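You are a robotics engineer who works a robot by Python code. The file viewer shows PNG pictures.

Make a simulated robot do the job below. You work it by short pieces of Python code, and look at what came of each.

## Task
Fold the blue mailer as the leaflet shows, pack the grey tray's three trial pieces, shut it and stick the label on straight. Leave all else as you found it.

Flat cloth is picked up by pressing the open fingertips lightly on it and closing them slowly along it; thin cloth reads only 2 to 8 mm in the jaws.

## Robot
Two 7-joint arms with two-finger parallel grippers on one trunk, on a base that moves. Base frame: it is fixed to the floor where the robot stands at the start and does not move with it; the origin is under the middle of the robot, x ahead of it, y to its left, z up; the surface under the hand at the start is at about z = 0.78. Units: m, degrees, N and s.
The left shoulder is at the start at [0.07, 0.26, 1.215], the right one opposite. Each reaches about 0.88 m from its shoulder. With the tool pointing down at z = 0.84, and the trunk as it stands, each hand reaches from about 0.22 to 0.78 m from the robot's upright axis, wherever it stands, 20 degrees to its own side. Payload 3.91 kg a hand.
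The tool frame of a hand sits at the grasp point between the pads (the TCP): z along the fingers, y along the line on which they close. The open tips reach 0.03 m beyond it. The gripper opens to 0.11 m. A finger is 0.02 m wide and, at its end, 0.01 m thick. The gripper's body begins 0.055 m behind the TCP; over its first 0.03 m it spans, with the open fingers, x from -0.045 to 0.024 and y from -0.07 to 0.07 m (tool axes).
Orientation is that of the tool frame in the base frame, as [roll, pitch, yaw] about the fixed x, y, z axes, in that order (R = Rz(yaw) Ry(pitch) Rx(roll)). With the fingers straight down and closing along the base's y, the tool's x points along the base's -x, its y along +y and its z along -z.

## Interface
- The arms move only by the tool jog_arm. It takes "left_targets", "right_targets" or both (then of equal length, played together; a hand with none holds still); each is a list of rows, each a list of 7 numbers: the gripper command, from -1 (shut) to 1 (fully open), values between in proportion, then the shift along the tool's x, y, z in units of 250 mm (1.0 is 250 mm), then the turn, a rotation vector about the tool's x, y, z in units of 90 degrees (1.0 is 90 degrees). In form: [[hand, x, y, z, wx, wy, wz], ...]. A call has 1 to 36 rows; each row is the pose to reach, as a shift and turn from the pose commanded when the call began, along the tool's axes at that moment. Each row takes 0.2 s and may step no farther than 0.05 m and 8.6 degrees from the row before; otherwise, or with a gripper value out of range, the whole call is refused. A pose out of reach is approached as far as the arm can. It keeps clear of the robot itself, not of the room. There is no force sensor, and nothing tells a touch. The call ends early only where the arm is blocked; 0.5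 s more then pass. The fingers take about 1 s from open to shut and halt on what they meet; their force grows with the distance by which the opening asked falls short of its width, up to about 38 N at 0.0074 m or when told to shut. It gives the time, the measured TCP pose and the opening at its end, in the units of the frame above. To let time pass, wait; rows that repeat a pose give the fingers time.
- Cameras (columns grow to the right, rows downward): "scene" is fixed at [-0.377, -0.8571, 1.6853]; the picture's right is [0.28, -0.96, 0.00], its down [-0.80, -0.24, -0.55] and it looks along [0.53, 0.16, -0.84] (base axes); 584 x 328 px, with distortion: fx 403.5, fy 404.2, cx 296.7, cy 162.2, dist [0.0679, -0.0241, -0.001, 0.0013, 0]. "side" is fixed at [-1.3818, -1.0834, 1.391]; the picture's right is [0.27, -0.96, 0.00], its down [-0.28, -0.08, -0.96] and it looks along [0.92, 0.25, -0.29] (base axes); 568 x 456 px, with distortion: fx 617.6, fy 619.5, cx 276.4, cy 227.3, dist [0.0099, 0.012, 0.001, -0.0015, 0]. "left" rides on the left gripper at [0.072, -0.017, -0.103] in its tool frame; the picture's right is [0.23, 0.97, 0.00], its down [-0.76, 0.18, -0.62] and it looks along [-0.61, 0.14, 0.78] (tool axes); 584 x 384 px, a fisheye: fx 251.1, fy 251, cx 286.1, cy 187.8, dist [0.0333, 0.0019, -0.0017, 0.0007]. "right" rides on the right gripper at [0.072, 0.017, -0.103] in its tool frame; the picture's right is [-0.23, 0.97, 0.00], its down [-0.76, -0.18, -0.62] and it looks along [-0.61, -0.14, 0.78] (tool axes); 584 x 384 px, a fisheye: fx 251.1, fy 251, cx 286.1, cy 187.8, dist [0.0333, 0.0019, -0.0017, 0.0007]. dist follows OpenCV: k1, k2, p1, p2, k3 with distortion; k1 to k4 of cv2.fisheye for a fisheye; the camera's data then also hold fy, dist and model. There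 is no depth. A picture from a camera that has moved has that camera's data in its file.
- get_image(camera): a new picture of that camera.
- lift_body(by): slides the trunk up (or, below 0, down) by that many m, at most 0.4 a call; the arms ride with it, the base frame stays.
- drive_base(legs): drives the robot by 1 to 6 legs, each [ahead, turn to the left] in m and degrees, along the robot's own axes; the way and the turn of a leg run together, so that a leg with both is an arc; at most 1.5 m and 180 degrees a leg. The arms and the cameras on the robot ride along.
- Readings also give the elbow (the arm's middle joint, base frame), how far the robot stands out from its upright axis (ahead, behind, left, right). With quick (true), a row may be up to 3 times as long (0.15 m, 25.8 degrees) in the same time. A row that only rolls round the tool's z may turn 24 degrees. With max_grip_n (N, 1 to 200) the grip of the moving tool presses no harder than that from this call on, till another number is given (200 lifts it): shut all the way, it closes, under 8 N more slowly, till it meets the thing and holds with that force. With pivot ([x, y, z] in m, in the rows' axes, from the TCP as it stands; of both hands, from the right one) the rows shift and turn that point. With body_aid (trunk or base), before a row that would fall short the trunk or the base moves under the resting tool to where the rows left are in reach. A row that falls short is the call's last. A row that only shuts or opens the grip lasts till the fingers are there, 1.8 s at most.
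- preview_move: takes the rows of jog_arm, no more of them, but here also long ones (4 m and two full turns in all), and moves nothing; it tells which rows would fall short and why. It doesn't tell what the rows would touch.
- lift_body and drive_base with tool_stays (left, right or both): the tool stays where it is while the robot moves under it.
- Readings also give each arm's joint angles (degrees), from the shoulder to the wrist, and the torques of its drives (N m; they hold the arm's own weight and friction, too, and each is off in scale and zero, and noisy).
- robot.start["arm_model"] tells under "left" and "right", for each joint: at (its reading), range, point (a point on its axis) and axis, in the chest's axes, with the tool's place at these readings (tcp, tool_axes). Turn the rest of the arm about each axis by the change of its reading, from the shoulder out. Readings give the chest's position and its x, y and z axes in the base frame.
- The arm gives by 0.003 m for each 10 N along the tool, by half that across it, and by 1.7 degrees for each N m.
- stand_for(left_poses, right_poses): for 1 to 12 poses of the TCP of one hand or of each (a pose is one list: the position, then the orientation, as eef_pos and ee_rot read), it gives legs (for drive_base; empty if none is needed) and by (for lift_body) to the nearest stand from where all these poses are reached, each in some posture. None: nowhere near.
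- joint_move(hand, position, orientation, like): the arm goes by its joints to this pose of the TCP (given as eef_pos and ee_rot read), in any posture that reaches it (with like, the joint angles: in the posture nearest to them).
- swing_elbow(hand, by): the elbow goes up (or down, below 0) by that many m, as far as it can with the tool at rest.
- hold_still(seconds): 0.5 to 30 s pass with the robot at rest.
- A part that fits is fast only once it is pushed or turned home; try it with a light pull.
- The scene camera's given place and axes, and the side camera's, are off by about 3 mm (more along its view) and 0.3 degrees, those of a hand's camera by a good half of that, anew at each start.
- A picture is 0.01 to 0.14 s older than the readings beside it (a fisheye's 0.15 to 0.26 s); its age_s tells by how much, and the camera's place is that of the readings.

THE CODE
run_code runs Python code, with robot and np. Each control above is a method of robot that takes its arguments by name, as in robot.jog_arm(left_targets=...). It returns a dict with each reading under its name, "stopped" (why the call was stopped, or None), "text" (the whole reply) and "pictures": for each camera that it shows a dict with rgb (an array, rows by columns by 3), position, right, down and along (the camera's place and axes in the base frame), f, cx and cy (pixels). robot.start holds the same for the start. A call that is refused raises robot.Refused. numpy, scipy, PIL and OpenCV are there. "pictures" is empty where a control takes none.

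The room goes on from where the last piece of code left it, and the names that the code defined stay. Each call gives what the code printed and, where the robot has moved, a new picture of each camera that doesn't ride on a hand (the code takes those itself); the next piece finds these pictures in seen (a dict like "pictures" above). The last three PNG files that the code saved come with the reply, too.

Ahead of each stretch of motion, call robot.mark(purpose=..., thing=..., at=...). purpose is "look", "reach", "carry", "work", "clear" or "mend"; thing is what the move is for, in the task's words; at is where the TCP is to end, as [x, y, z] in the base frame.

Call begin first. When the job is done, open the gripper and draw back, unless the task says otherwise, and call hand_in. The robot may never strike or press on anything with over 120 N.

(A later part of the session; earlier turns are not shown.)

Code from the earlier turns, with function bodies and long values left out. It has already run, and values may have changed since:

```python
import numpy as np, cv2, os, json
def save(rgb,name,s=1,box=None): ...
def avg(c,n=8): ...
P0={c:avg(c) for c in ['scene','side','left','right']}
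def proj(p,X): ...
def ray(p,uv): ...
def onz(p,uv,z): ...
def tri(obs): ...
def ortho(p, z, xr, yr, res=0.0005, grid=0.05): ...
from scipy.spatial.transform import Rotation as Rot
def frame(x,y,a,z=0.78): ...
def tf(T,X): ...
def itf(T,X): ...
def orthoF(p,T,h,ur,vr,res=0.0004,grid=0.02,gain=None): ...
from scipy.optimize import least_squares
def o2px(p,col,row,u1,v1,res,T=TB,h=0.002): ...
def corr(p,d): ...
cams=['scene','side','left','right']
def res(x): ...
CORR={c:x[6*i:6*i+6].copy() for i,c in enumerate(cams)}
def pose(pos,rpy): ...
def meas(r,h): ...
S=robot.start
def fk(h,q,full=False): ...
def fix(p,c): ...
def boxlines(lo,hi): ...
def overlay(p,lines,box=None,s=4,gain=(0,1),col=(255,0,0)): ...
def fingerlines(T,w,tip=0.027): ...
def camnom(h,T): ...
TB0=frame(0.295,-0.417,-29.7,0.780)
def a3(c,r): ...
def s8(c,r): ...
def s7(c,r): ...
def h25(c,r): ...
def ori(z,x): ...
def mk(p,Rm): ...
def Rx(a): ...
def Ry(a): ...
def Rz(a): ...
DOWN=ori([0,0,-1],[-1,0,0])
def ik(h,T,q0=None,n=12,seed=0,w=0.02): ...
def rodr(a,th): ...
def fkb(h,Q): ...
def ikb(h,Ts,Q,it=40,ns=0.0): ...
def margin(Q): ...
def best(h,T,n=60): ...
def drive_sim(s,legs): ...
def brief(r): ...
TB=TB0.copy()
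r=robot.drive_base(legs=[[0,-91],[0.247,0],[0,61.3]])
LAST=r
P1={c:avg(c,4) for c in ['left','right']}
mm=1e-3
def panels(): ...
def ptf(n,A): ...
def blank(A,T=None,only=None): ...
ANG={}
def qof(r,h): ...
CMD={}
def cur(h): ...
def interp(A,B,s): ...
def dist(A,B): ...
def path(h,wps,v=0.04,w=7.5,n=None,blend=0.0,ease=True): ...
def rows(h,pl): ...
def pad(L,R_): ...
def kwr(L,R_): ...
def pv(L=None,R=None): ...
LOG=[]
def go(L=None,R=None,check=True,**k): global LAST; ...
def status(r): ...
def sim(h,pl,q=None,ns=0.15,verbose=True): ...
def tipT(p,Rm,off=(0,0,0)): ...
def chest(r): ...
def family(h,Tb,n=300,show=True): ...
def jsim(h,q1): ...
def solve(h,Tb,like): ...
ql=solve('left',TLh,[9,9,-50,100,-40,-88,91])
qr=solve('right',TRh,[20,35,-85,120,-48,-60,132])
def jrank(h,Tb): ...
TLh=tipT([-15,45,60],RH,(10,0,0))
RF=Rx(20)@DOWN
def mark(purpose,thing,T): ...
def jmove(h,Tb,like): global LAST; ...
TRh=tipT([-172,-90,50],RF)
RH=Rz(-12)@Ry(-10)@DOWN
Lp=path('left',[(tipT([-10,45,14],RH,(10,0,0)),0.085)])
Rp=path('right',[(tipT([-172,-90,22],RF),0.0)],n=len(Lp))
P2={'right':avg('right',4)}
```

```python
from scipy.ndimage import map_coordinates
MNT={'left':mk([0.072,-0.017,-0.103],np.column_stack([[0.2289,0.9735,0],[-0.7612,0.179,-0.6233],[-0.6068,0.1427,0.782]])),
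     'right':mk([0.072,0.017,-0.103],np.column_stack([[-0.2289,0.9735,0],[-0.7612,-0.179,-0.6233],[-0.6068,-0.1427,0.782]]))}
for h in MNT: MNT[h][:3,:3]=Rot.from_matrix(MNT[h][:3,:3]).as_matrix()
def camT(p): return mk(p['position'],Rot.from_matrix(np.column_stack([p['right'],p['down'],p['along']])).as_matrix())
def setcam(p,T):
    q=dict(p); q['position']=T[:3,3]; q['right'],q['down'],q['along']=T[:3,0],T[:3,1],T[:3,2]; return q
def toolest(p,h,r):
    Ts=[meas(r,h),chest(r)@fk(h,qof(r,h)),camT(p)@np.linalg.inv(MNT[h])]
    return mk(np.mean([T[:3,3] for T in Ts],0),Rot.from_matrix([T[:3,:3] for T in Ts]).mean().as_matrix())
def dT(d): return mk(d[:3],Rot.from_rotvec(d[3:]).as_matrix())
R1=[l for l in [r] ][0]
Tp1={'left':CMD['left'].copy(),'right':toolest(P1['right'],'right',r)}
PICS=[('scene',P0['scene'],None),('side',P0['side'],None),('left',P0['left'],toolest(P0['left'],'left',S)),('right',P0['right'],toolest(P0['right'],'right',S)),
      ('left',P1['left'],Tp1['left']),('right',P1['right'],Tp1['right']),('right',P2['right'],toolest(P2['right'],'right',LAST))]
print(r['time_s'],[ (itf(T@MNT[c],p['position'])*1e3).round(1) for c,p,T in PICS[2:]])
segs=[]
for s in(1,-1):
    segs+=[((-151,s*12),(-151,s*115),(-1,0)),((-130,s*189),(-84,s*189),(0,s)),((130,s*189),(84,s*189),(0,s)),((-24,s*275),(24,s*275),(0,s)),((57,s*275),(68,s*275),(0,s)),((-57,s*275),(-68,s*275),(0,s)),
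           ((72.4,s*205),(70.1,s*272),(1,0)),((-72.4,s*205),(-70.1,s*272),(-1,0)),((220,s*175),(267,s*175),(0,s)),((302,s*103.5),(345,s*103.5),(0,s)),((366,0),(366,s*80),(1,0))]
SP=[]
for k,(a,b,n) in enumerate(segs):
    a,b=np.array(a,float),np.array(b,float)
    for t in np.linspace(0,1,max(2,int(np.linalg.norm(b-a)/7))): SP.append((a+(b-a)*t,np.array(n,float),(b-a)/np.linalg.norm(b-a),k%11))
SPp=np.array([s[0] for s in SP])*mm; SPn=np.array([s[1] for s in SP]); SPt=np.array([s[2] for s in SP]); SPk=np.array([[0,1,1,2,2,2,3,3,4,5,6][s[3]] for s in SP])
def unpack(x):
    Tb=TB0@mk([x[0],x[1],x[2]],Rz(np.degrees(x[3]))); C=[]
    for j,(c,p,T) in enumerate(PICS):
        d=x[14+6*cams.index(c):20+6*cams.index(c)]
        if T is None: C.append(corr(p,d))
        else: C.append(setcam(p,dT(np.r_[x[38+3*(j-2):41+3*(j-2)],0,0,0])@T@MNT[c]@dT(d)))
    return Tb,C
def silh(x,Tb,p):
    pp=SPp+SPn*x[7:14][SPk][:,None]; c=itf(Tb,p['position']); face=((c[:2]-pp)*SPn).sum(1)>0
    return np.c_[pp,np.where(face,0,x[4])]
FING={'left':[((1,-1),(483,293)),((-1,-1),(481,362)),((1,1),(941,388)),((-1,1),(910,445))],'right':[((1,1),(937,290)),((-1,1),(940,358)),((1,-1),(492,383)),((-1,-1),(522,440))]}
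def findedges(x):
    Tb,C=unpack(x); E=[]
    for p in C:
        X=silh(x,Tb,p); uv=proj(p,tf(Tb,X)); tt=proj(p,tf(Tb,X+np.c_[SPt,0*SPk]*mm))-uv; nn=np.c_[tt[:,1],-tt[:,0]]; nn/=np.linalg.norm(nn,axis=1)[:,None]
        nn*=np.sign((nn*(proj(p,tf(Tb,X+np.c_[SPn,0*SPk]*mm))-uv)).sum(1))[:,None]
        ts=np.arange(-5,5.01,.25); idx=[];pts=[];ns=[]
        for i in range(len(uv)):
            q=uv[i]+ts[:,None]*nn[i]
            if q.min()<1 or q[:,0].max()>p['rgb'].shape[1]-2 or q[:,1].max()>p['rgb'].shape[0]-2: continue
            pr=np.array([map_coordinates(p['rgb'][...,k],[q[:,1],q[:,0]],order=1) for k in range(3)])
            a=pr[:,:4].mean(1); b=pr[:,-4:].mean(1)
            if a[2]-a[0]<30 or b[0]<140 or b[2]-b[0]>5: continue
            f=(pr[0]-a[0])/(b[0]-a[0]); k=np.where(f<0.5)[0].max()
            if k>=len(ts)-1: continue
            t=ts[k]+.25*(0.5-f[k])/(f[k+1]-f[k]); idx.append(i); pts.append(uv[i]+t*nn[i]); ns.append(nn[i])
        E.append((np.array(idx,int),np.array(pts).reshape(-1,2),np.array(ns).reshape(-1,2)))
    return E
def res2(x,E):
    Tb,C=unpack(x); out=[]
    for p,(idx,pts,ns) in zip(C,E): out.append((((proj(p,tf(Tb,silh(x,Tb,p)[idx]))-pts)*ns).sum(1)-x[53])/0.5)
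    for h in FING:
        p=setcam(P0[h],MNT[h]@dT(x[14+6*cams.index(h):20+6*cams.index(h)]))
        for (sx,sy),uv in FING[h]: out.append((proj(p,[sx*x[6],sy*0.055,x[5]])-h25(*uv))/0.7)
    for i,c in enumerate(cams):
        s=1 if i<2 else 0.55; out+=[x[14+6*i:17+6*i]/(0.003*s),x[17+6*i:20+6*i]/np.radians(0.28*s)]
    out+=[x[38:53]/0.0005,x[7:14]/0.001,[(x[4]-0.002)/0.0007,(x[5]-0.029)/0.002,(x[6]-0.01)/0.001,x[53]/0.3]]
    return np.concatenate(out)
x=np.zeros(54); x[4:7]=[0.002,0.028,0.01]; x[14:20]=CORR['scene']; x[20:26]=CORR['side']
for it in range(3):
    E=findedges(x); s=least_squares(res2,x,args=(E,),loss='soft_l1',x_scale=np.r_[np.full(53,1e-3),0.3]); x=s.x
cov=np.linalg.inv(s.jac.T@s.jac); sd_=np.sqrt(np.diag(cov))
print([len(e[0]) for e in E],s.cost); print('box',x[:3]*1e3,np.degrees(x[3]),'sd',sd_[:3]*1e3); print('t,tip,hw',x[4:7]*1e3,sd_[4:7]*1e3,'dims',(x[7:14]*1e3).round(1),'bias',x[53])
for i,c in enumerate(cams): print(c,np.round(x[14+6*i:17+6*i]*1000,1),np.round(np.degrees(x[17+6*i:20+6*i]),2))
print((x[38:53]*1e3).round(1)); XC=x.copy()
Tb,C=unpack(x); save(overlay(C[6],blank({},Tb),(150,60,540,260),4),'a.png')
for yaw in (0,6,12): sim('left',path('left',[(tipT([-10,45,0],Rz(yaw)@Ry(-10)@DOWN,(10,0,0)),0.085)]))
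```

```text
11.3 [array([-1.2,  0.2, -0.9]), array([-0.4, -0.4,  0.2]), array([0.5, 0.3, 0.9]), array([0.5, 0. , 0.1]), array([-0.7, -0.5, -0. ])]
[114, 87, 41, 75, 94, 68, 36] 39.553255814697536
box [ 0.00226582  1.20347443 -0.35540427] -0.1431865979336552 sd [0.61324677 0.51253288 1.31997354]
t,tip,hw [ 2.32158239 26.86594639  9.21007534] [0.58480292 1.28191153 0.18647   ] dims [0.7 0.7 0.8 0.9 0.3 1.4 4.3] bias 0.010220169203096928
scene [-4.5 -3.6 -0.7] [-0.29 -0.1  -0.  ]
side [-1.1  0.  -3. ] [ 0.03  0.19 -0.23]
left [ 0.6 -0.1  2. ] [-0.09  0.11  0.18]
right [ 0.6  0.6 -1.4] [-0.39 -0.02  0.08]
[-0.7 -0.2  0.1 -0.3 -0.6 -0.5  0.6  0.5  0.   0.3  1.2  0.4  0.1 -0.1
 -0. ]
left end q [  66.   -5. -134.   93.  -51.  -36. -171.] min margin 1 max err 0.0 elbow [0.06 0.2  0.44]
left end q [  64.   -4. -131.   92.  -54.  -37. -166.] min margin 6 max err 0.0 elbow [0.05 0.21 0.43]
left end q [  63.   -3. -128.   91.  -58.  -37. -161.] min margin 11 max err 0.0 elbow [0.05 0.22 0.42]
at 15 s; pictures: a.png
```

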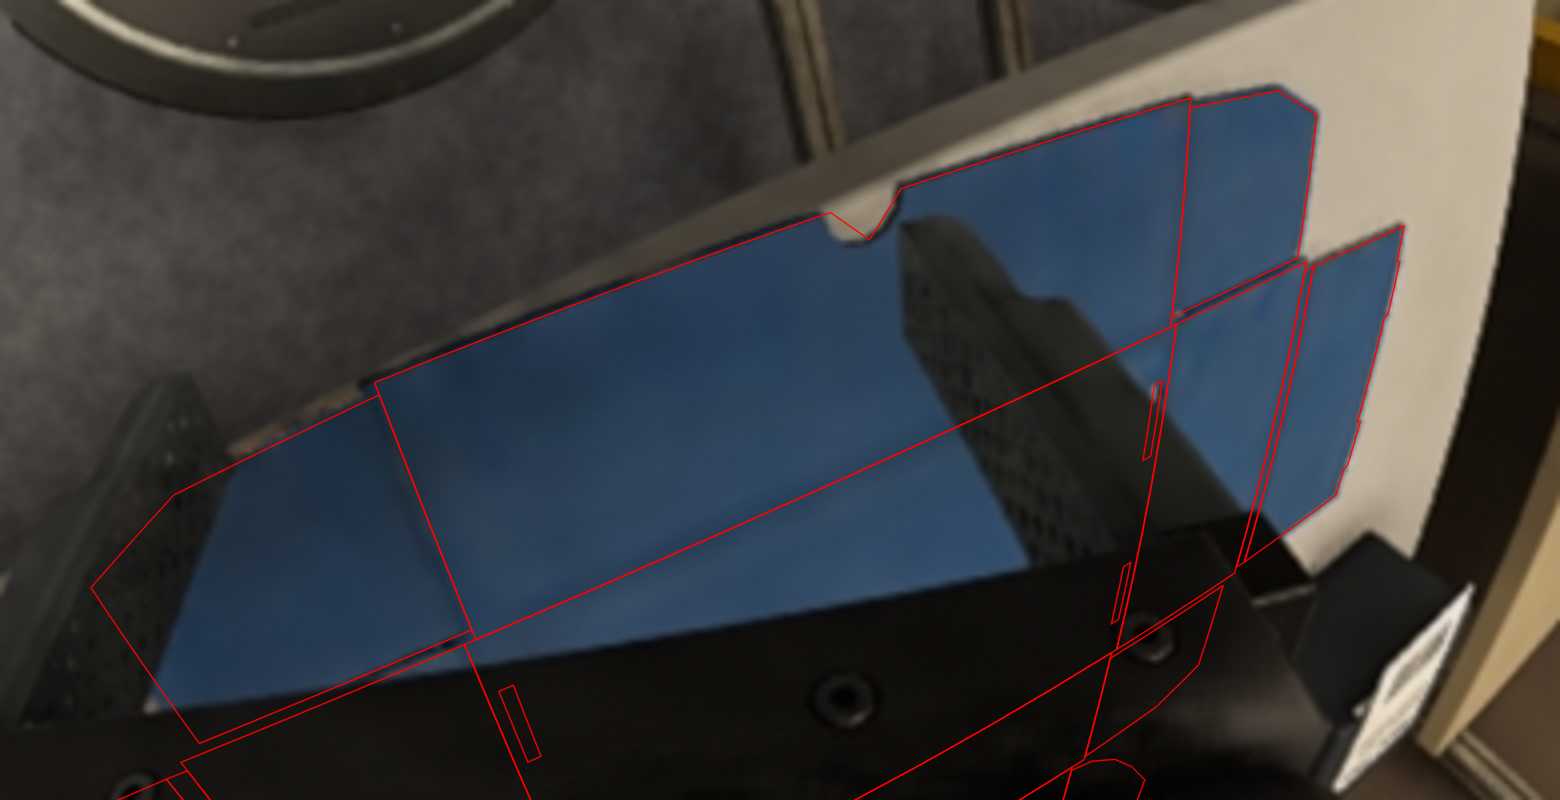

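```python
TB=Tb.copy(); TB[2,3]=0.780; TBflat=TB.copy(); TIP=0.027; HW=9.2
CORR['scene']=XC[14:20]; CORR['side']=XC[20:26]
CAL={h:MNT[h]@dT(XC[14+6*cams.index(h):20+6*cams.index(h)]) for h in('left','right')}
def pic(c,n=3):
    p=avg(c,n)
    if c in('scene','side'): return corr(p,CORR[c])
    T=toolest(p,c,LAST); q=setcam(p,T@CAL[c]); q['tool']=T; return q
RH=Rz(8)@Ry(-10)@DOWN
Lp=path('left',[(tipT([-8,45,30],RH,(HW,0,0)),0.085),(tipT([-8,45,9],RH,(HW,0,0)),0.085,0.015)])
Rp=path('right',[(tipT([-159,-90,35],RF,(-HW,0,0)),0.0),(tipT([-158,-90,-6],RF,(-HW,0,0)),0.0,0.01)],n=len(Lp),blend=1)
mark('reach','blue mailer (floor and front wall)',Rp[-1][0])
go(Lp,Rp)
pl,pr=pic('left'),pic('right')
save(overlay(pl,blank({}),None,2.5),'a.png'); save(overlay(pr,blank({}),(130,60,450,250),5,(0,1.6)),'b.png')
```

```text
preview: every row is in reach
t 17.9 stopped None chest z 1.3894
  !! ["left joints allow a turn about the tool's z of: [20.0, -360.0]", "right joints allow a turn about the tool's z of: [110.0, -320.0]"]
  left cmd [-3.7 45.6 37.2] err [-0.4  1.1  0.5] fk [-1.4  0.  -0.3] rot [-0.   0.2 -0.2] w 0.0854
     q [  67.   -6. -134.   94.  -53.  -34. -161.] tq [17.23, -1.99, 5.01, 2.17, -0.04, -0.25, -0.07]
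  right cmd [-167.2  -99.2   19.4] err [ 0.6 -0.7  0.3] fk [-0.1  0.1 -0.7] rot [-0.2 -0.2  0.1] w 0.0002
     q [  29.   33. -102.  112.  -27.  -50.  129.] tq [7.75, 4.04, 4.71, 5.82, 0.77, 0.04, -0.16]
at 18 s; pictures: scene, side, a.png, b.png
```

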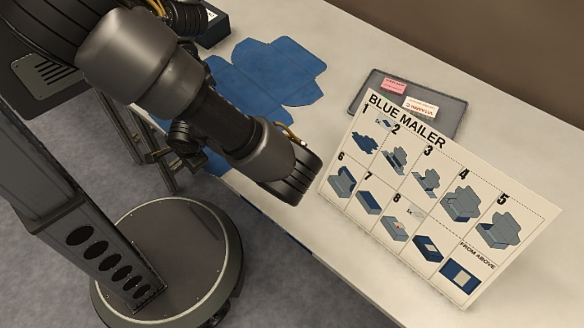

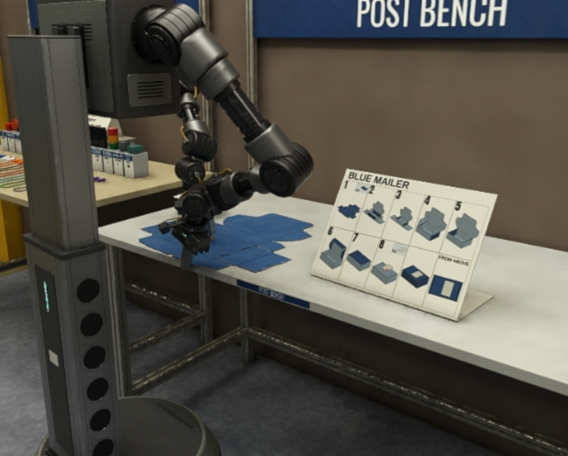

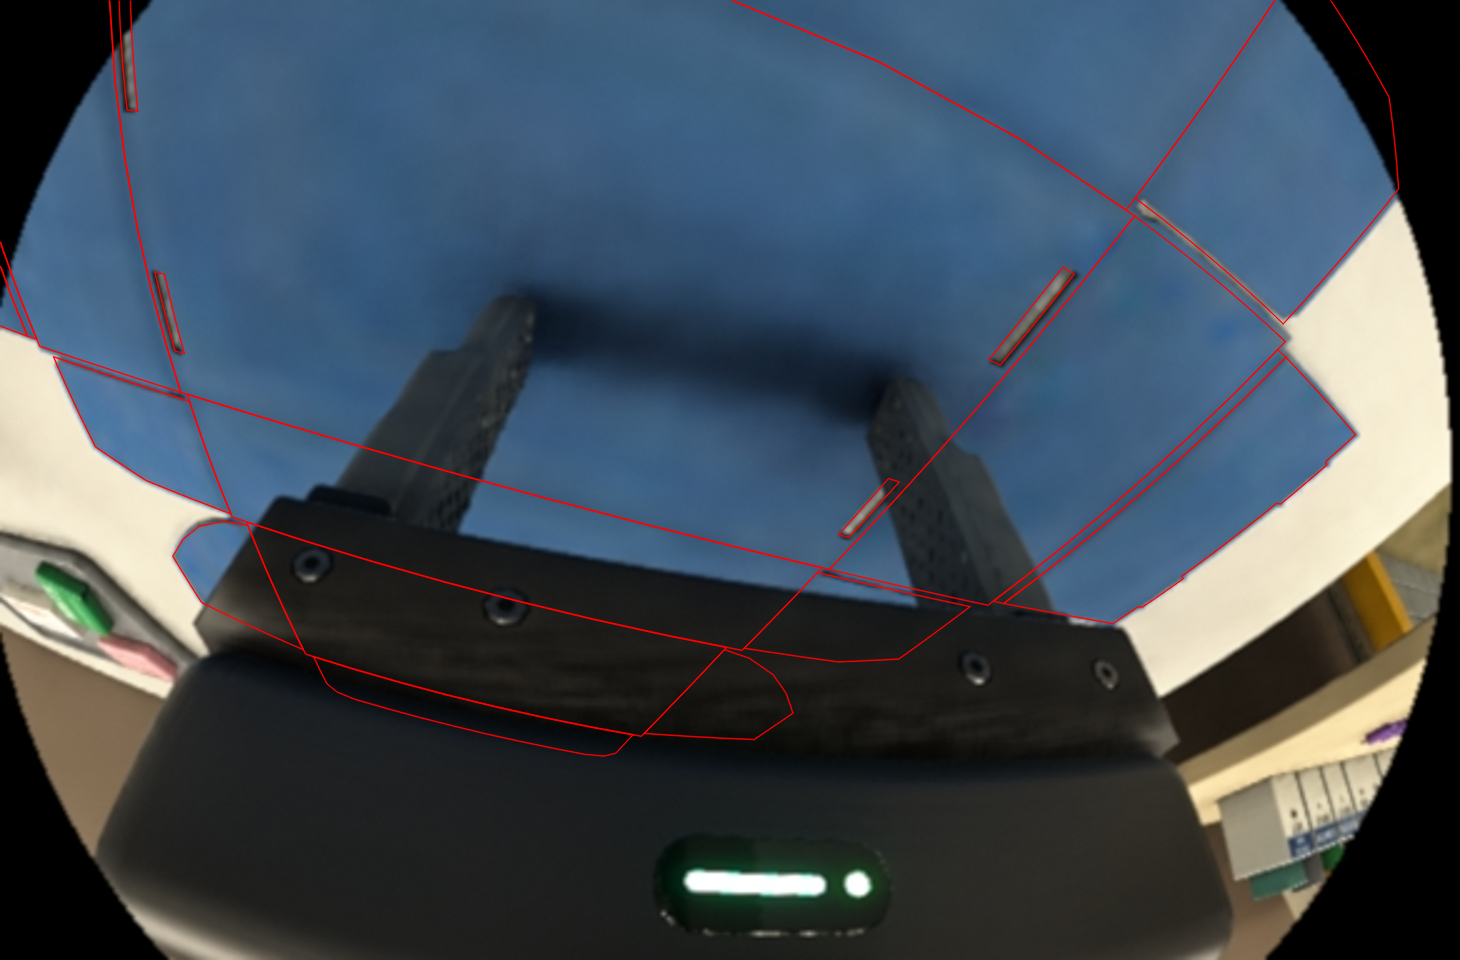

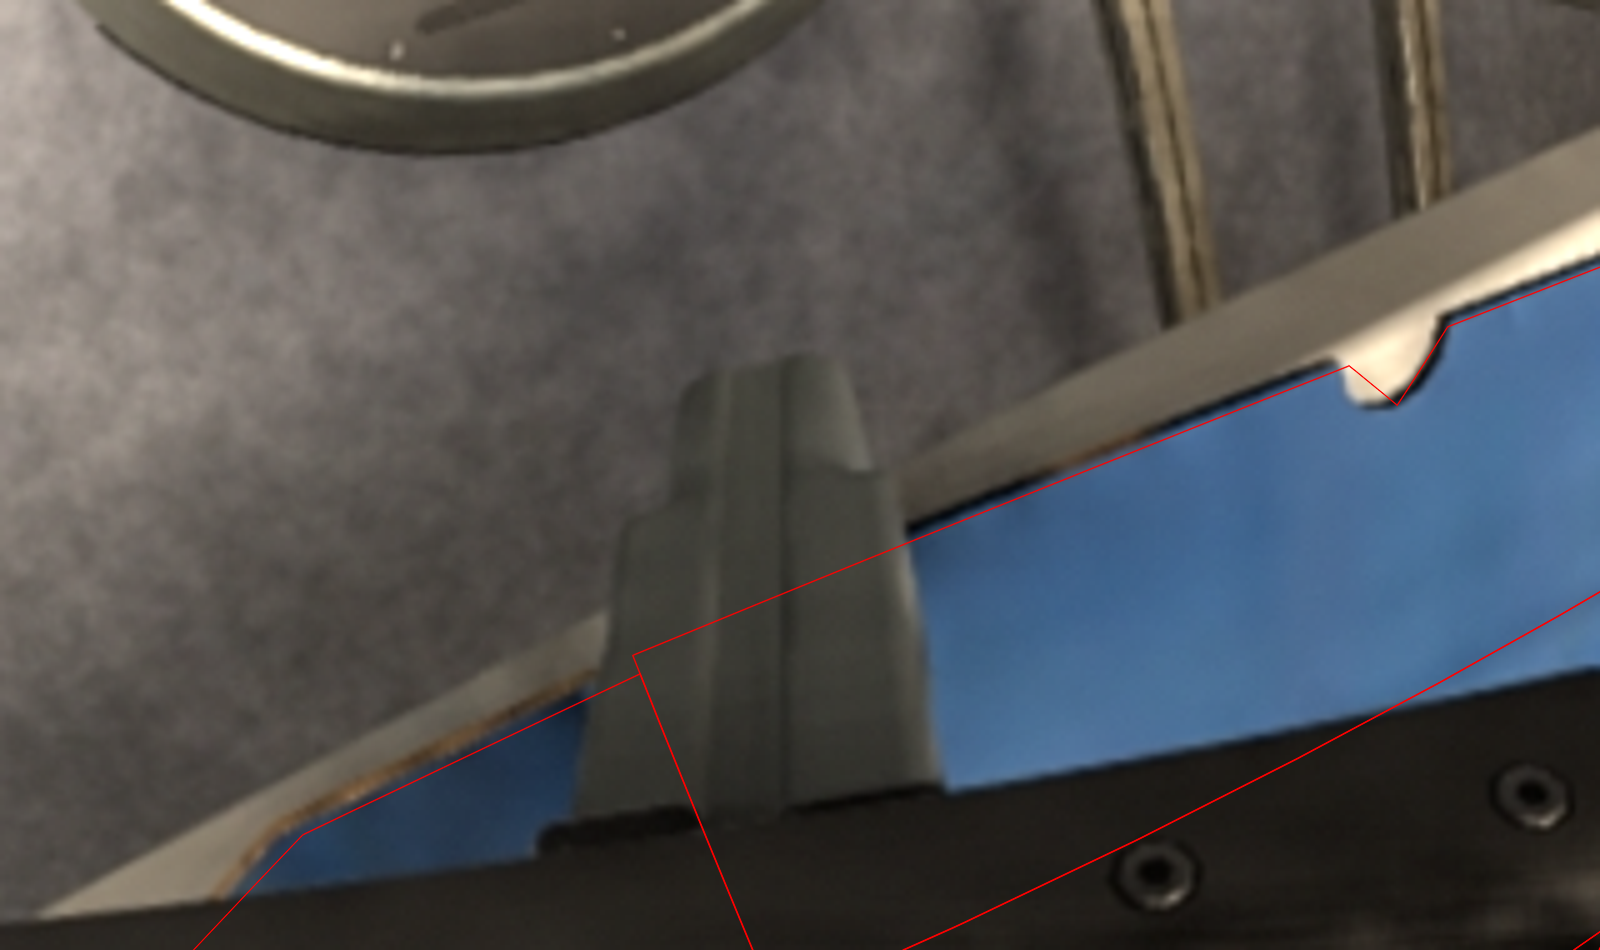

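```python
def cd(a): return np.cos(np.radians(a))
def sn(a): return np.sin(np.radians(a))
def frontT(th,r=73,drop=7): return tipT([-76-r*cd(th),-90,1+r*sn(th)-drop],RF,(-HW,0,0))
Lh=tipT([-8,45,-0.5],RH,(HW,0,0))
Lp=path('left',[(Lh,None)],n=3)
Rp=[(cur('right'),0)]*1+[(tipT([-156,-90,-6],RF,(-HW,0,0)),0),(tipT([-153.5,-90,-6],RF,(-HW,0,0)),0),(tipT([-151,-90,-6],RF,(-HW,0,0)),0),(frontT(0.5,73.3),0)]+[(frontT(t),0) for t in (3,8,14,21,28,35,42,48)]
mark('work','blue mailer (front wall)',Rp[-1][0])
go(Lp,Rp)
def look(A=None,s=2.5,g=(0,1.3),box=None):
    global pl,pr,psd,psc
    pl,pr,psd,psc=pic('left'),pic('right'),pic('side'),pic('scene'); A=ANG if A is None else A
    save(overlay(pl,blank(A),None,s),'a.png'); save(overlay(pr,blank(A),None,s,g),'b.png')
    save(np.hstack([overlay(psd,[],(110,140,330,300),4,g),overlay(psd,blank(A),(110,140,330,300),4,g)]),'c.png')
look({'F':48})
```

```text
preview: every row is in reach
t 21.1 stopped None chest z 1.3891
  !! ["left joints allow a turn about the tool's z of: [10.0, -360.0]", "right joints allow a turn about the tool's z of: [30.0, -330.0]"]
  left cmd [-3.7 45.6 27.7] err [0.5 0.2 6.8] fk [-0.8  0.5  6.1] rot [ 0.  -0.1  0.1] w 0.0853
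     q [  67.   -6. -134.   93.  -52.  -34. -161.] tq [11.85, -1.69, 2.73, 2.2, 0.69, 0.37, -0.21]
  right cmd [-134.   -99.2   73.6] err [-0.9  0.4 -0.5] fk [-1.2  0.7 -0.4] rot [-0.1 -0.2  0. ] w 0.0002
     q [  38.   32. -100.  120.  -46.  -51.  148.] tq [10.94, 2.66, 5.75, 4.68, 0.81, 0.0, -0.08]
at 21 s; pictures: scene, side, a.png, b.png, c.png
```

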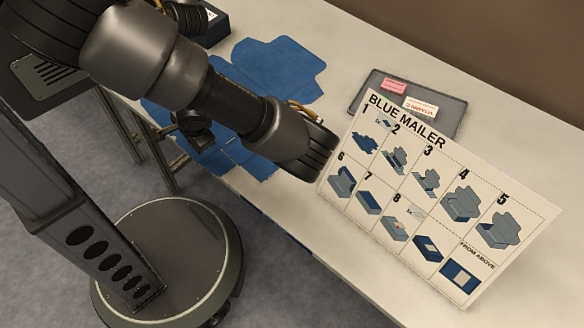

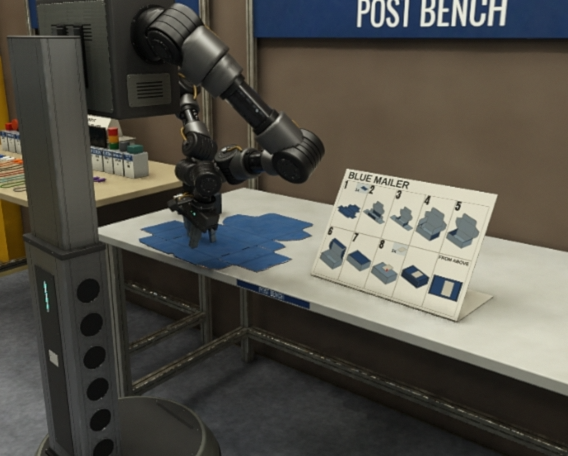

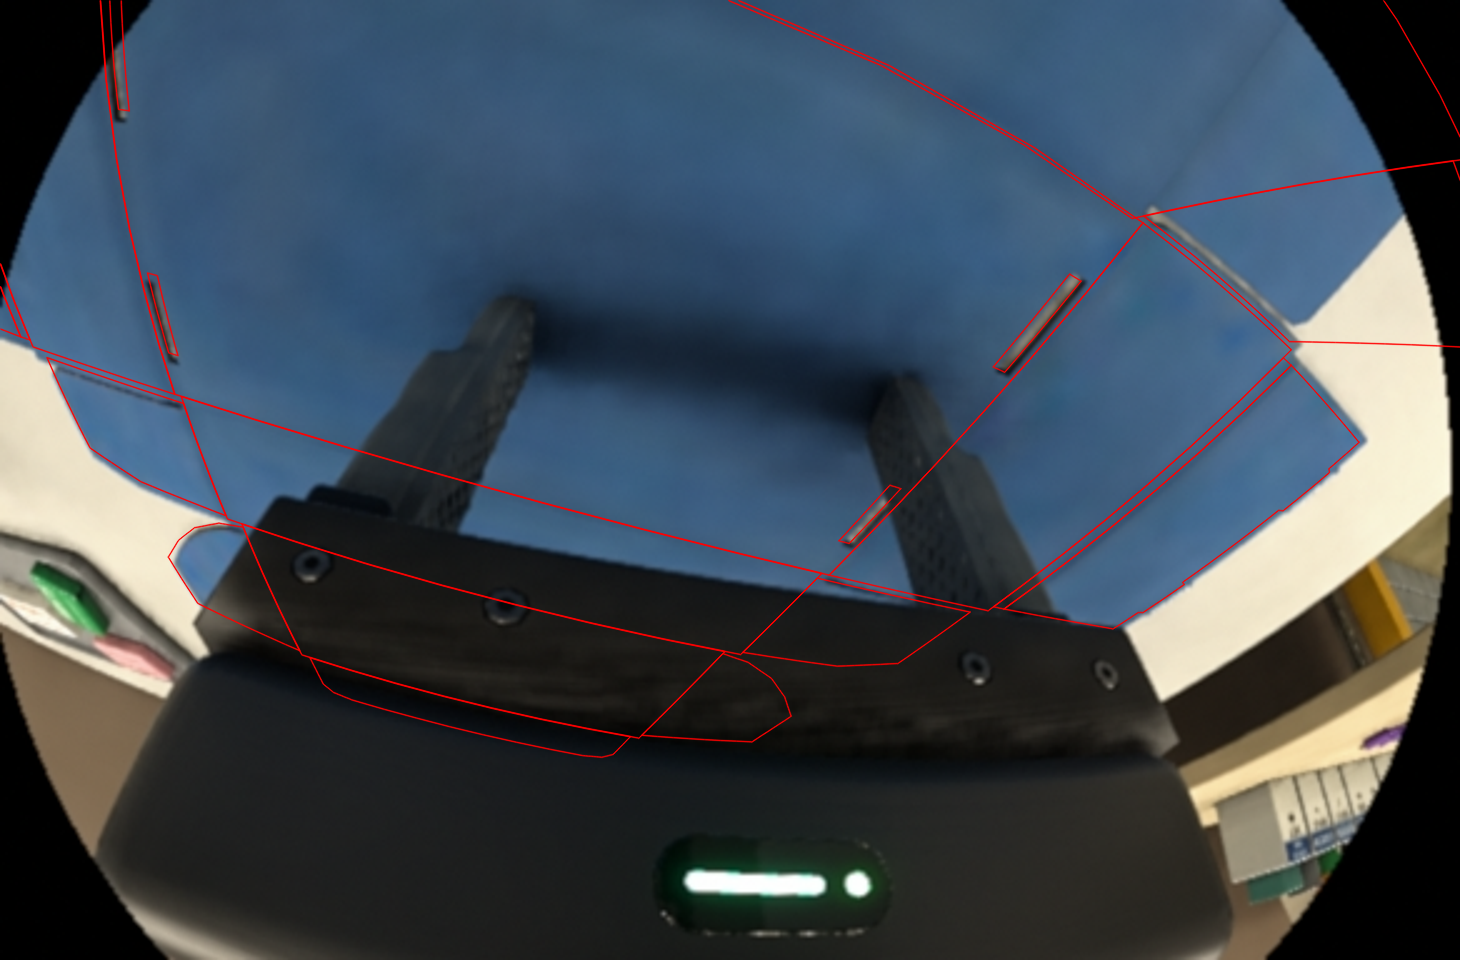

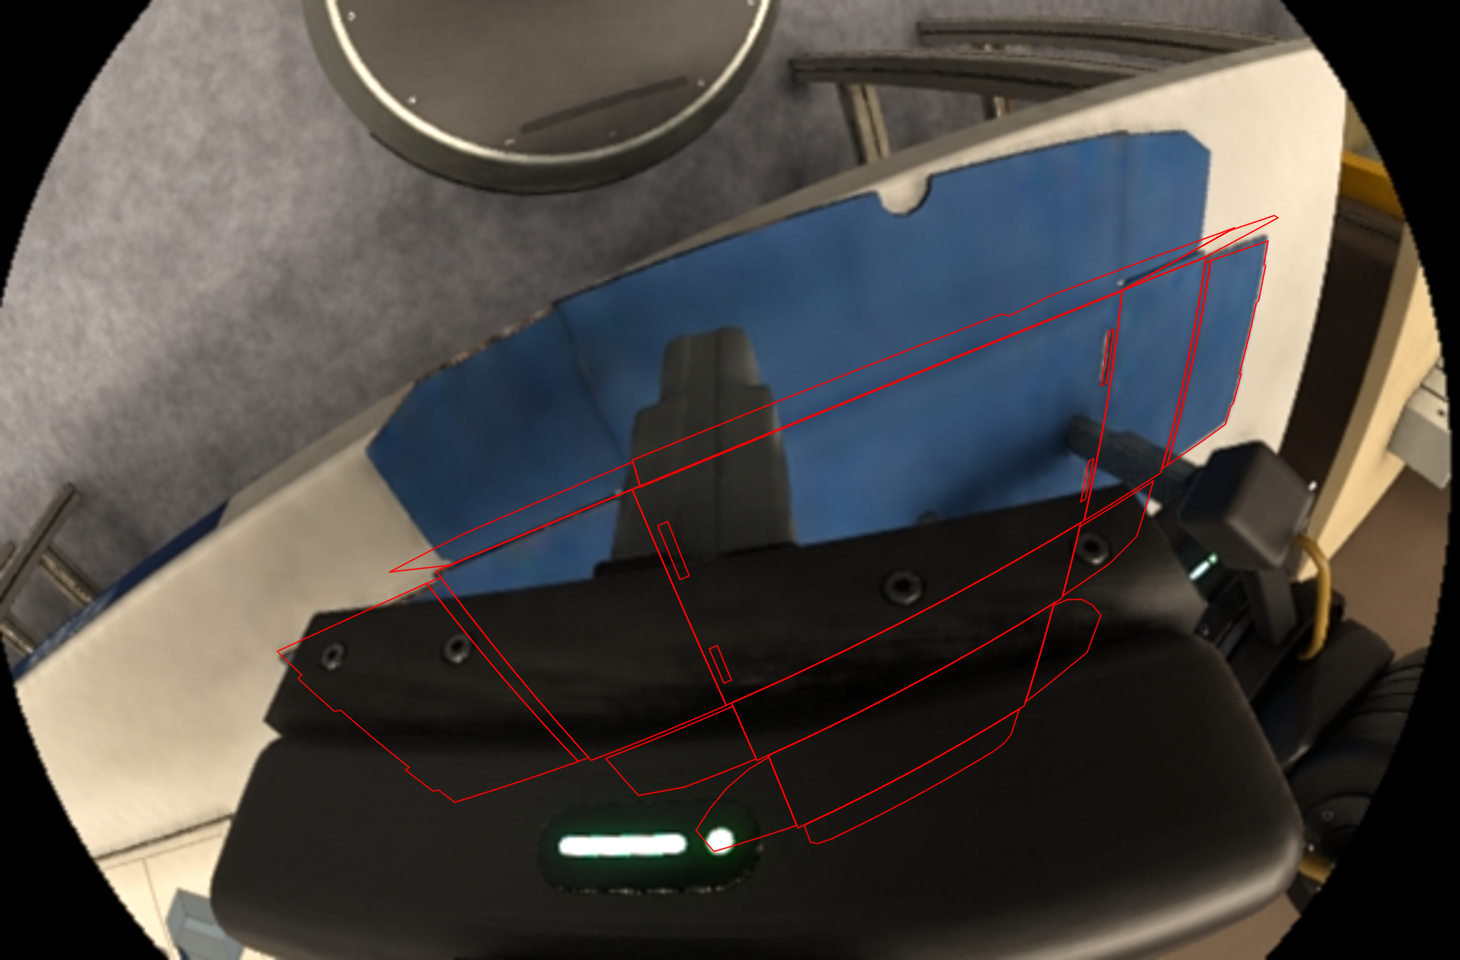

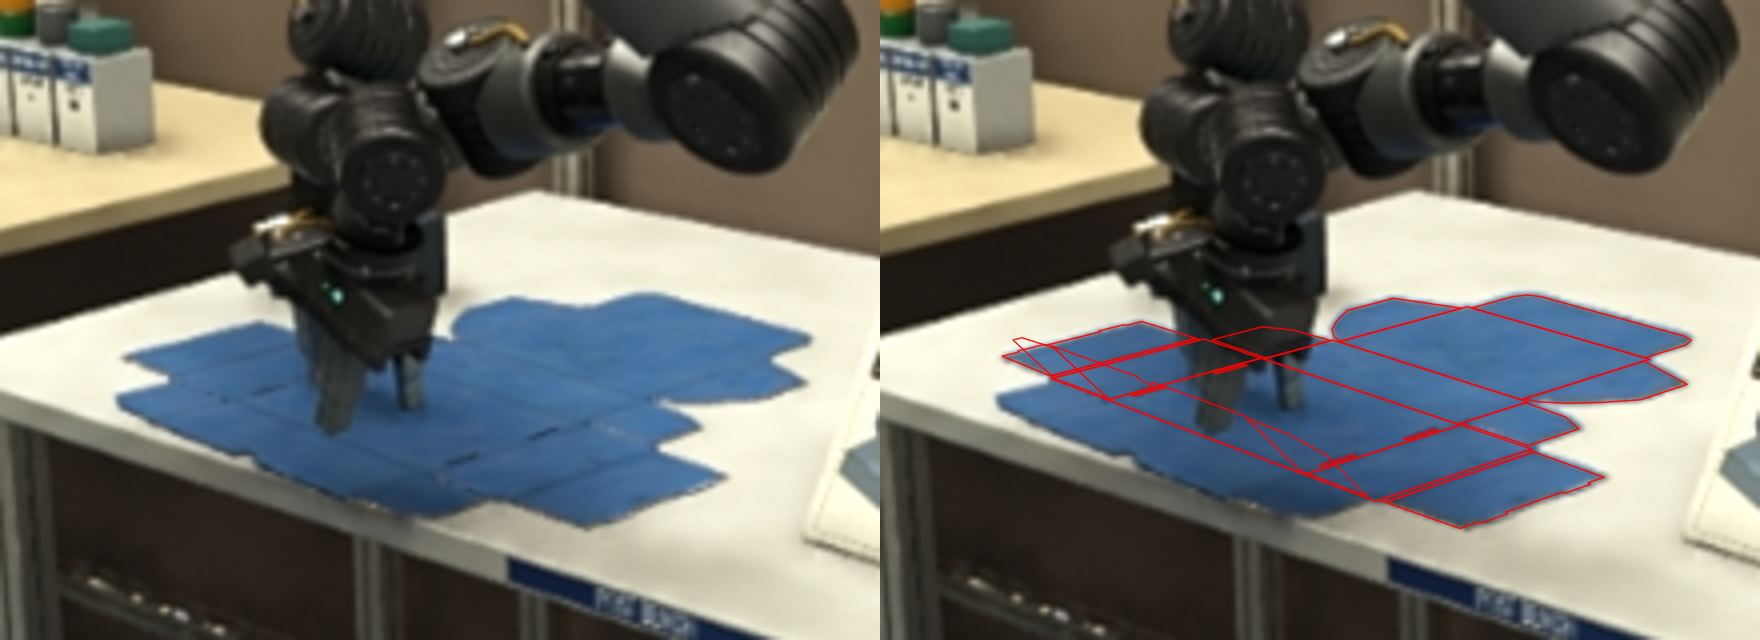

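```python
save(overlay(pr,blank({}),(130,30,530,250),4,(0,1.6)),'a.png')
save(orthoF(pr,TB,0.002,(-0.19,-0.04),(-0.22,0.22),0.00025,0.01,gain=(0,1.6)),'b.png')
save(orthoF(P2['right'] if False else C[6],TB,0.002,(-0.19,-0.04),(-0.22,0.22),0.00025,0.01,gain=(0,1.6)),'c.png')
def wrench(h,r,r0):
    Ci=np.linalg.inv(chest(r))@TB; x,Rm,Ps,As=fkb(h,qof(r,h)[None]); J=np.concatenate([np.cross(As[0],x[0]-Ps[0]),As[0]],1)
    d=np.array(r[h+'_joint torques'])-np.array(r0[h+'_joint torques']); W=1/np.array([.5,.5,.3,.3,.07,.07,.07])
    w=np.linalg.lstsq(J*W[:,None],d*W,rcond=None)[0]; return (Ci[:3,:3].T@w[:3]).round(1),(Ci[:3,:3].T@w[3:]).round(2)
print(wrench('left',LOG[-1][0],LOG[-2][0]))
```

```text
(array([ -2.5,   0.3, -15.3]), array([-0.71, -0.2 , -0.27]))
at 21 s; pictures: a.png, b.png, c.png
```

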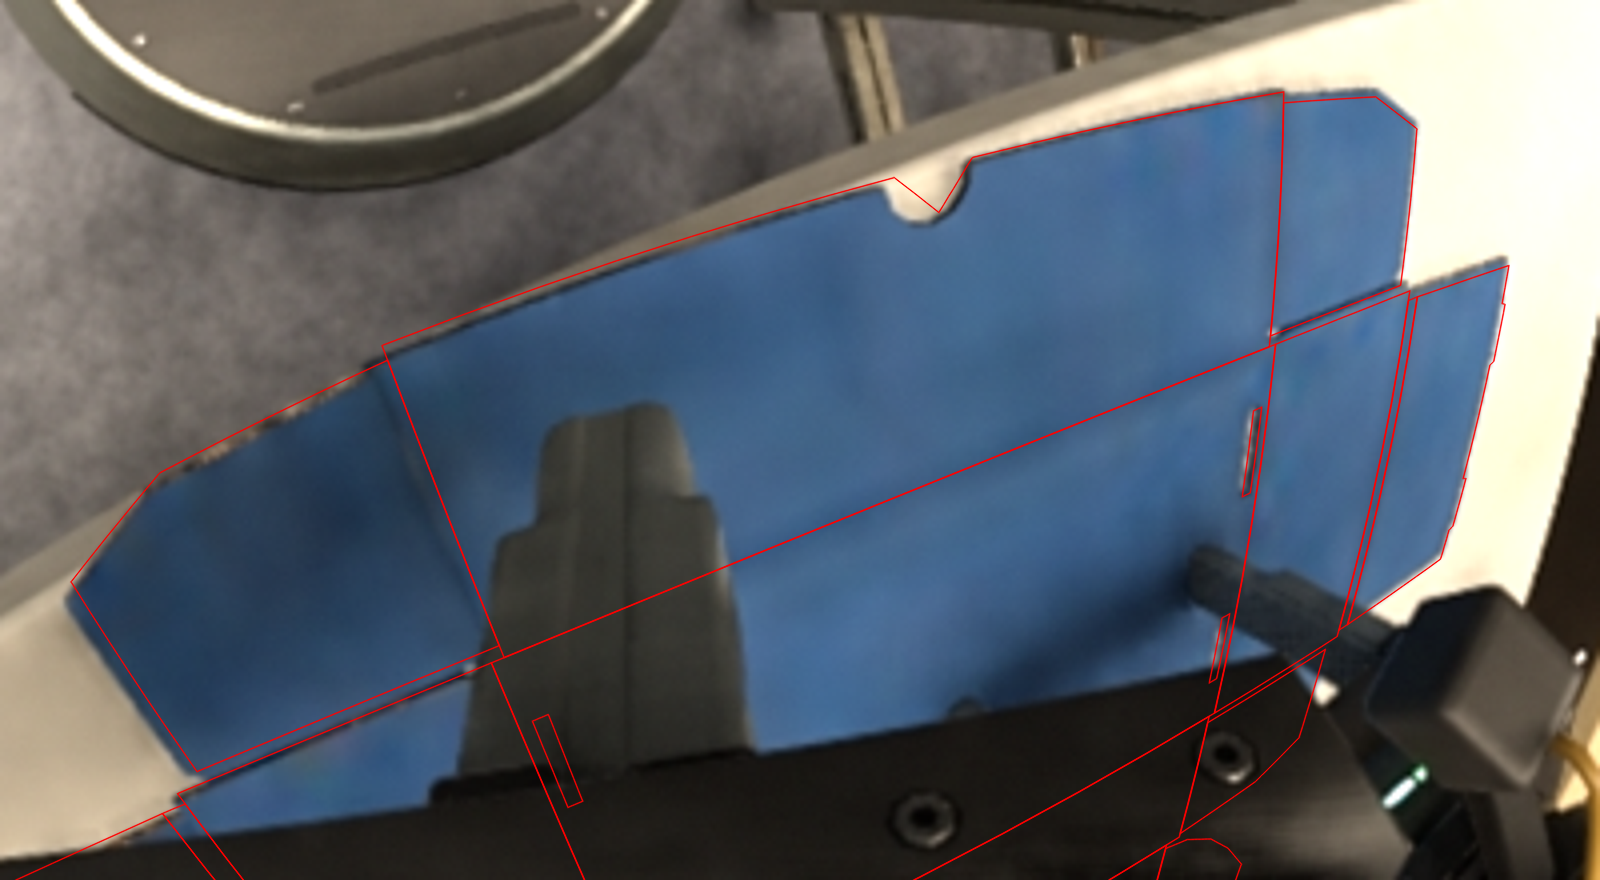

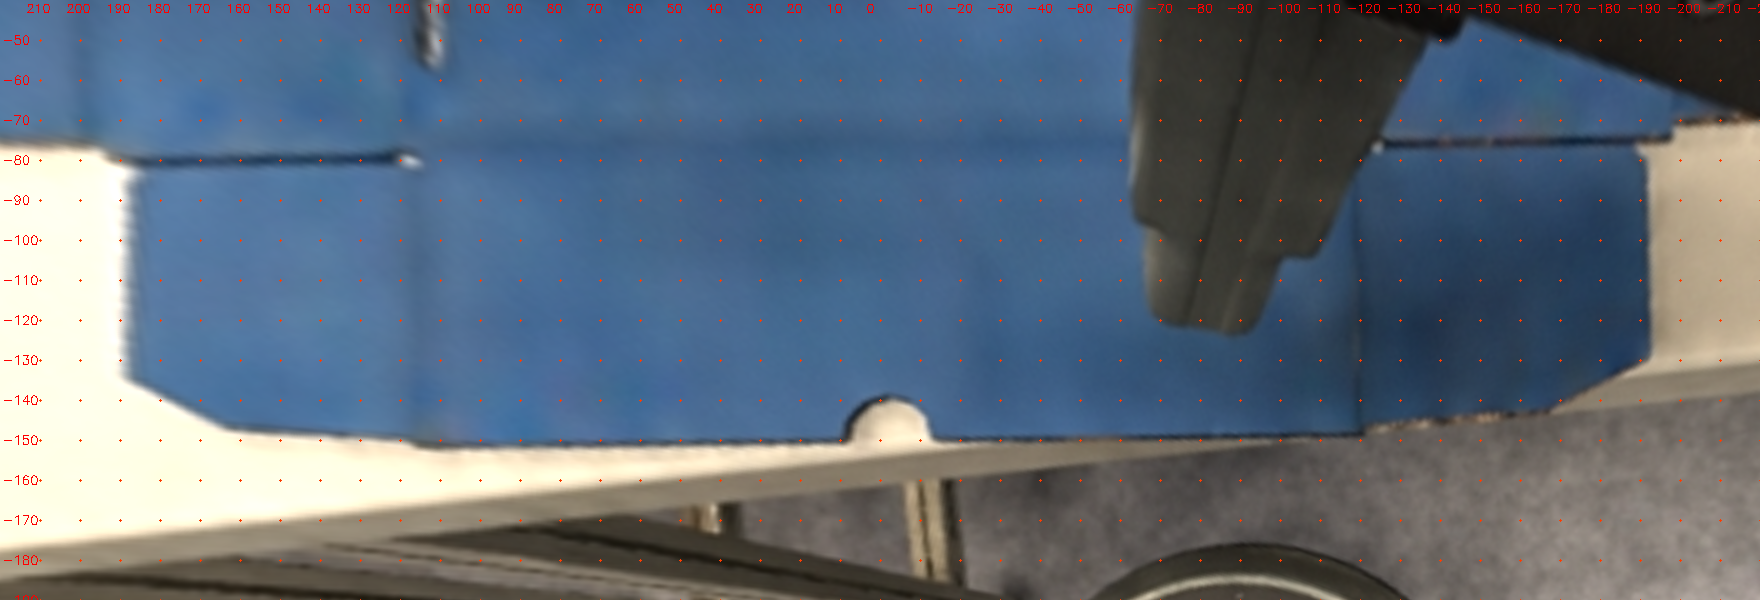

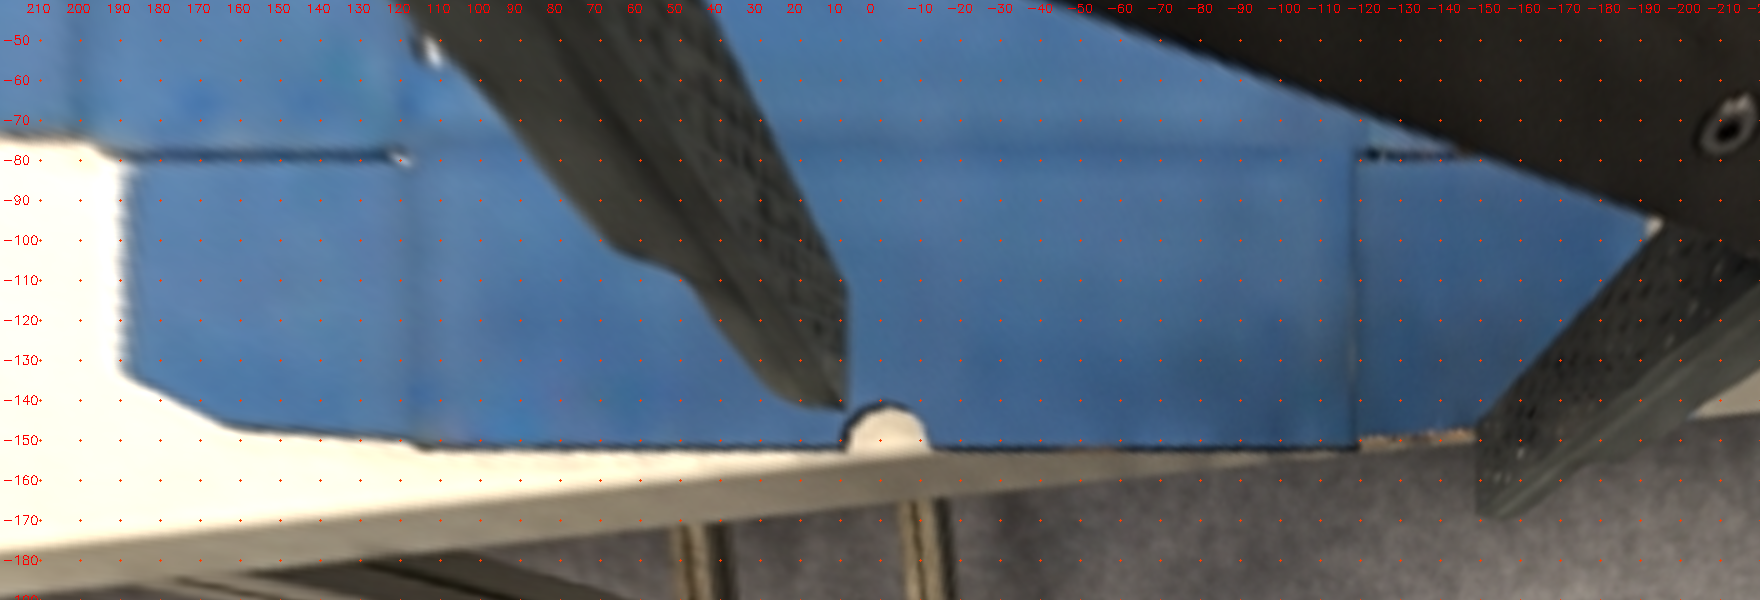

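```python
TIP=0.030; HW=10
RH2=Rx(0.8)@RH   # lowers the finger on the right
c=cur('left'); Lt=mk(c[:3,3]+np.array([-15,0,2.0])*mm,RH2)
RU=Rx(15)@Ry(-45)@DOWN
Rp=path('right',[(tipT([-165,-90,38],Rx(18)@Ry(-15)@DOWN,(-HW,0,0)),0),(tipT([-183,-90,8],Rx(16)@Ry(-35)@DOWN,(-HW,0,0)),0),(tipT([-172,-90,-16],RU,(-HW,0,0)),0,0.012)],blend=1.0)
Lp=path('left',[(Lt,None)],n=len(Rp))
print(len(Rp)); sim('right',Rp)
mark('mend','blue mailer (front wall)',Rp[-1][0])
go(Lp,Rp)
print(wrench('left',LOG[-1][0],LOG[1][0]))
look({})
```

```text
9
right end q [-21.  20. -79.  93.  61. -19.  33.] min margin 16 max err 0.0 elbow [-0.41 -0.36  0.27]
preview: every row is in reach
t 23.8 stopped None chest z 1.3894
  !! ["left joints allow a turn about the tool's z of: [20.0, -360.0]", "right joints allow a turn about the tool's z of: [140.0, -210.0]"]
  left cmd [-18.7  45.6  29.7] err [1.3 0.2 5. ] fk [ 1.8 -0.9  4.7] rot [-0.6 -0.6  0.1] w 0.0853
     q [  66.   -6. -135.   94.  -54.  -37. -158.] tq [9.34, -3.18, 2.65, 3.43, 0.06, 1.51, -0.27]
  right cmd [-200.3  -93.7   -2.3] err [ 0.5 -0.4  1.2] fk [ 0.5 -0.4  1.3] rot [0.  0.2 0.3] w 0.0002
     q [  -9.   20. -101.   90.   76.  -28.   40.] tq [-2.97, 0.79, -0.29, 5.07, 0.93, 0.34, -0.17]
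(array([ -7.5,  -3.6, -14.5]), array([ 1.49, -0.26,  0.07]))
at 24 s; pictures: scene, side, a.png, b.png, c.png
```

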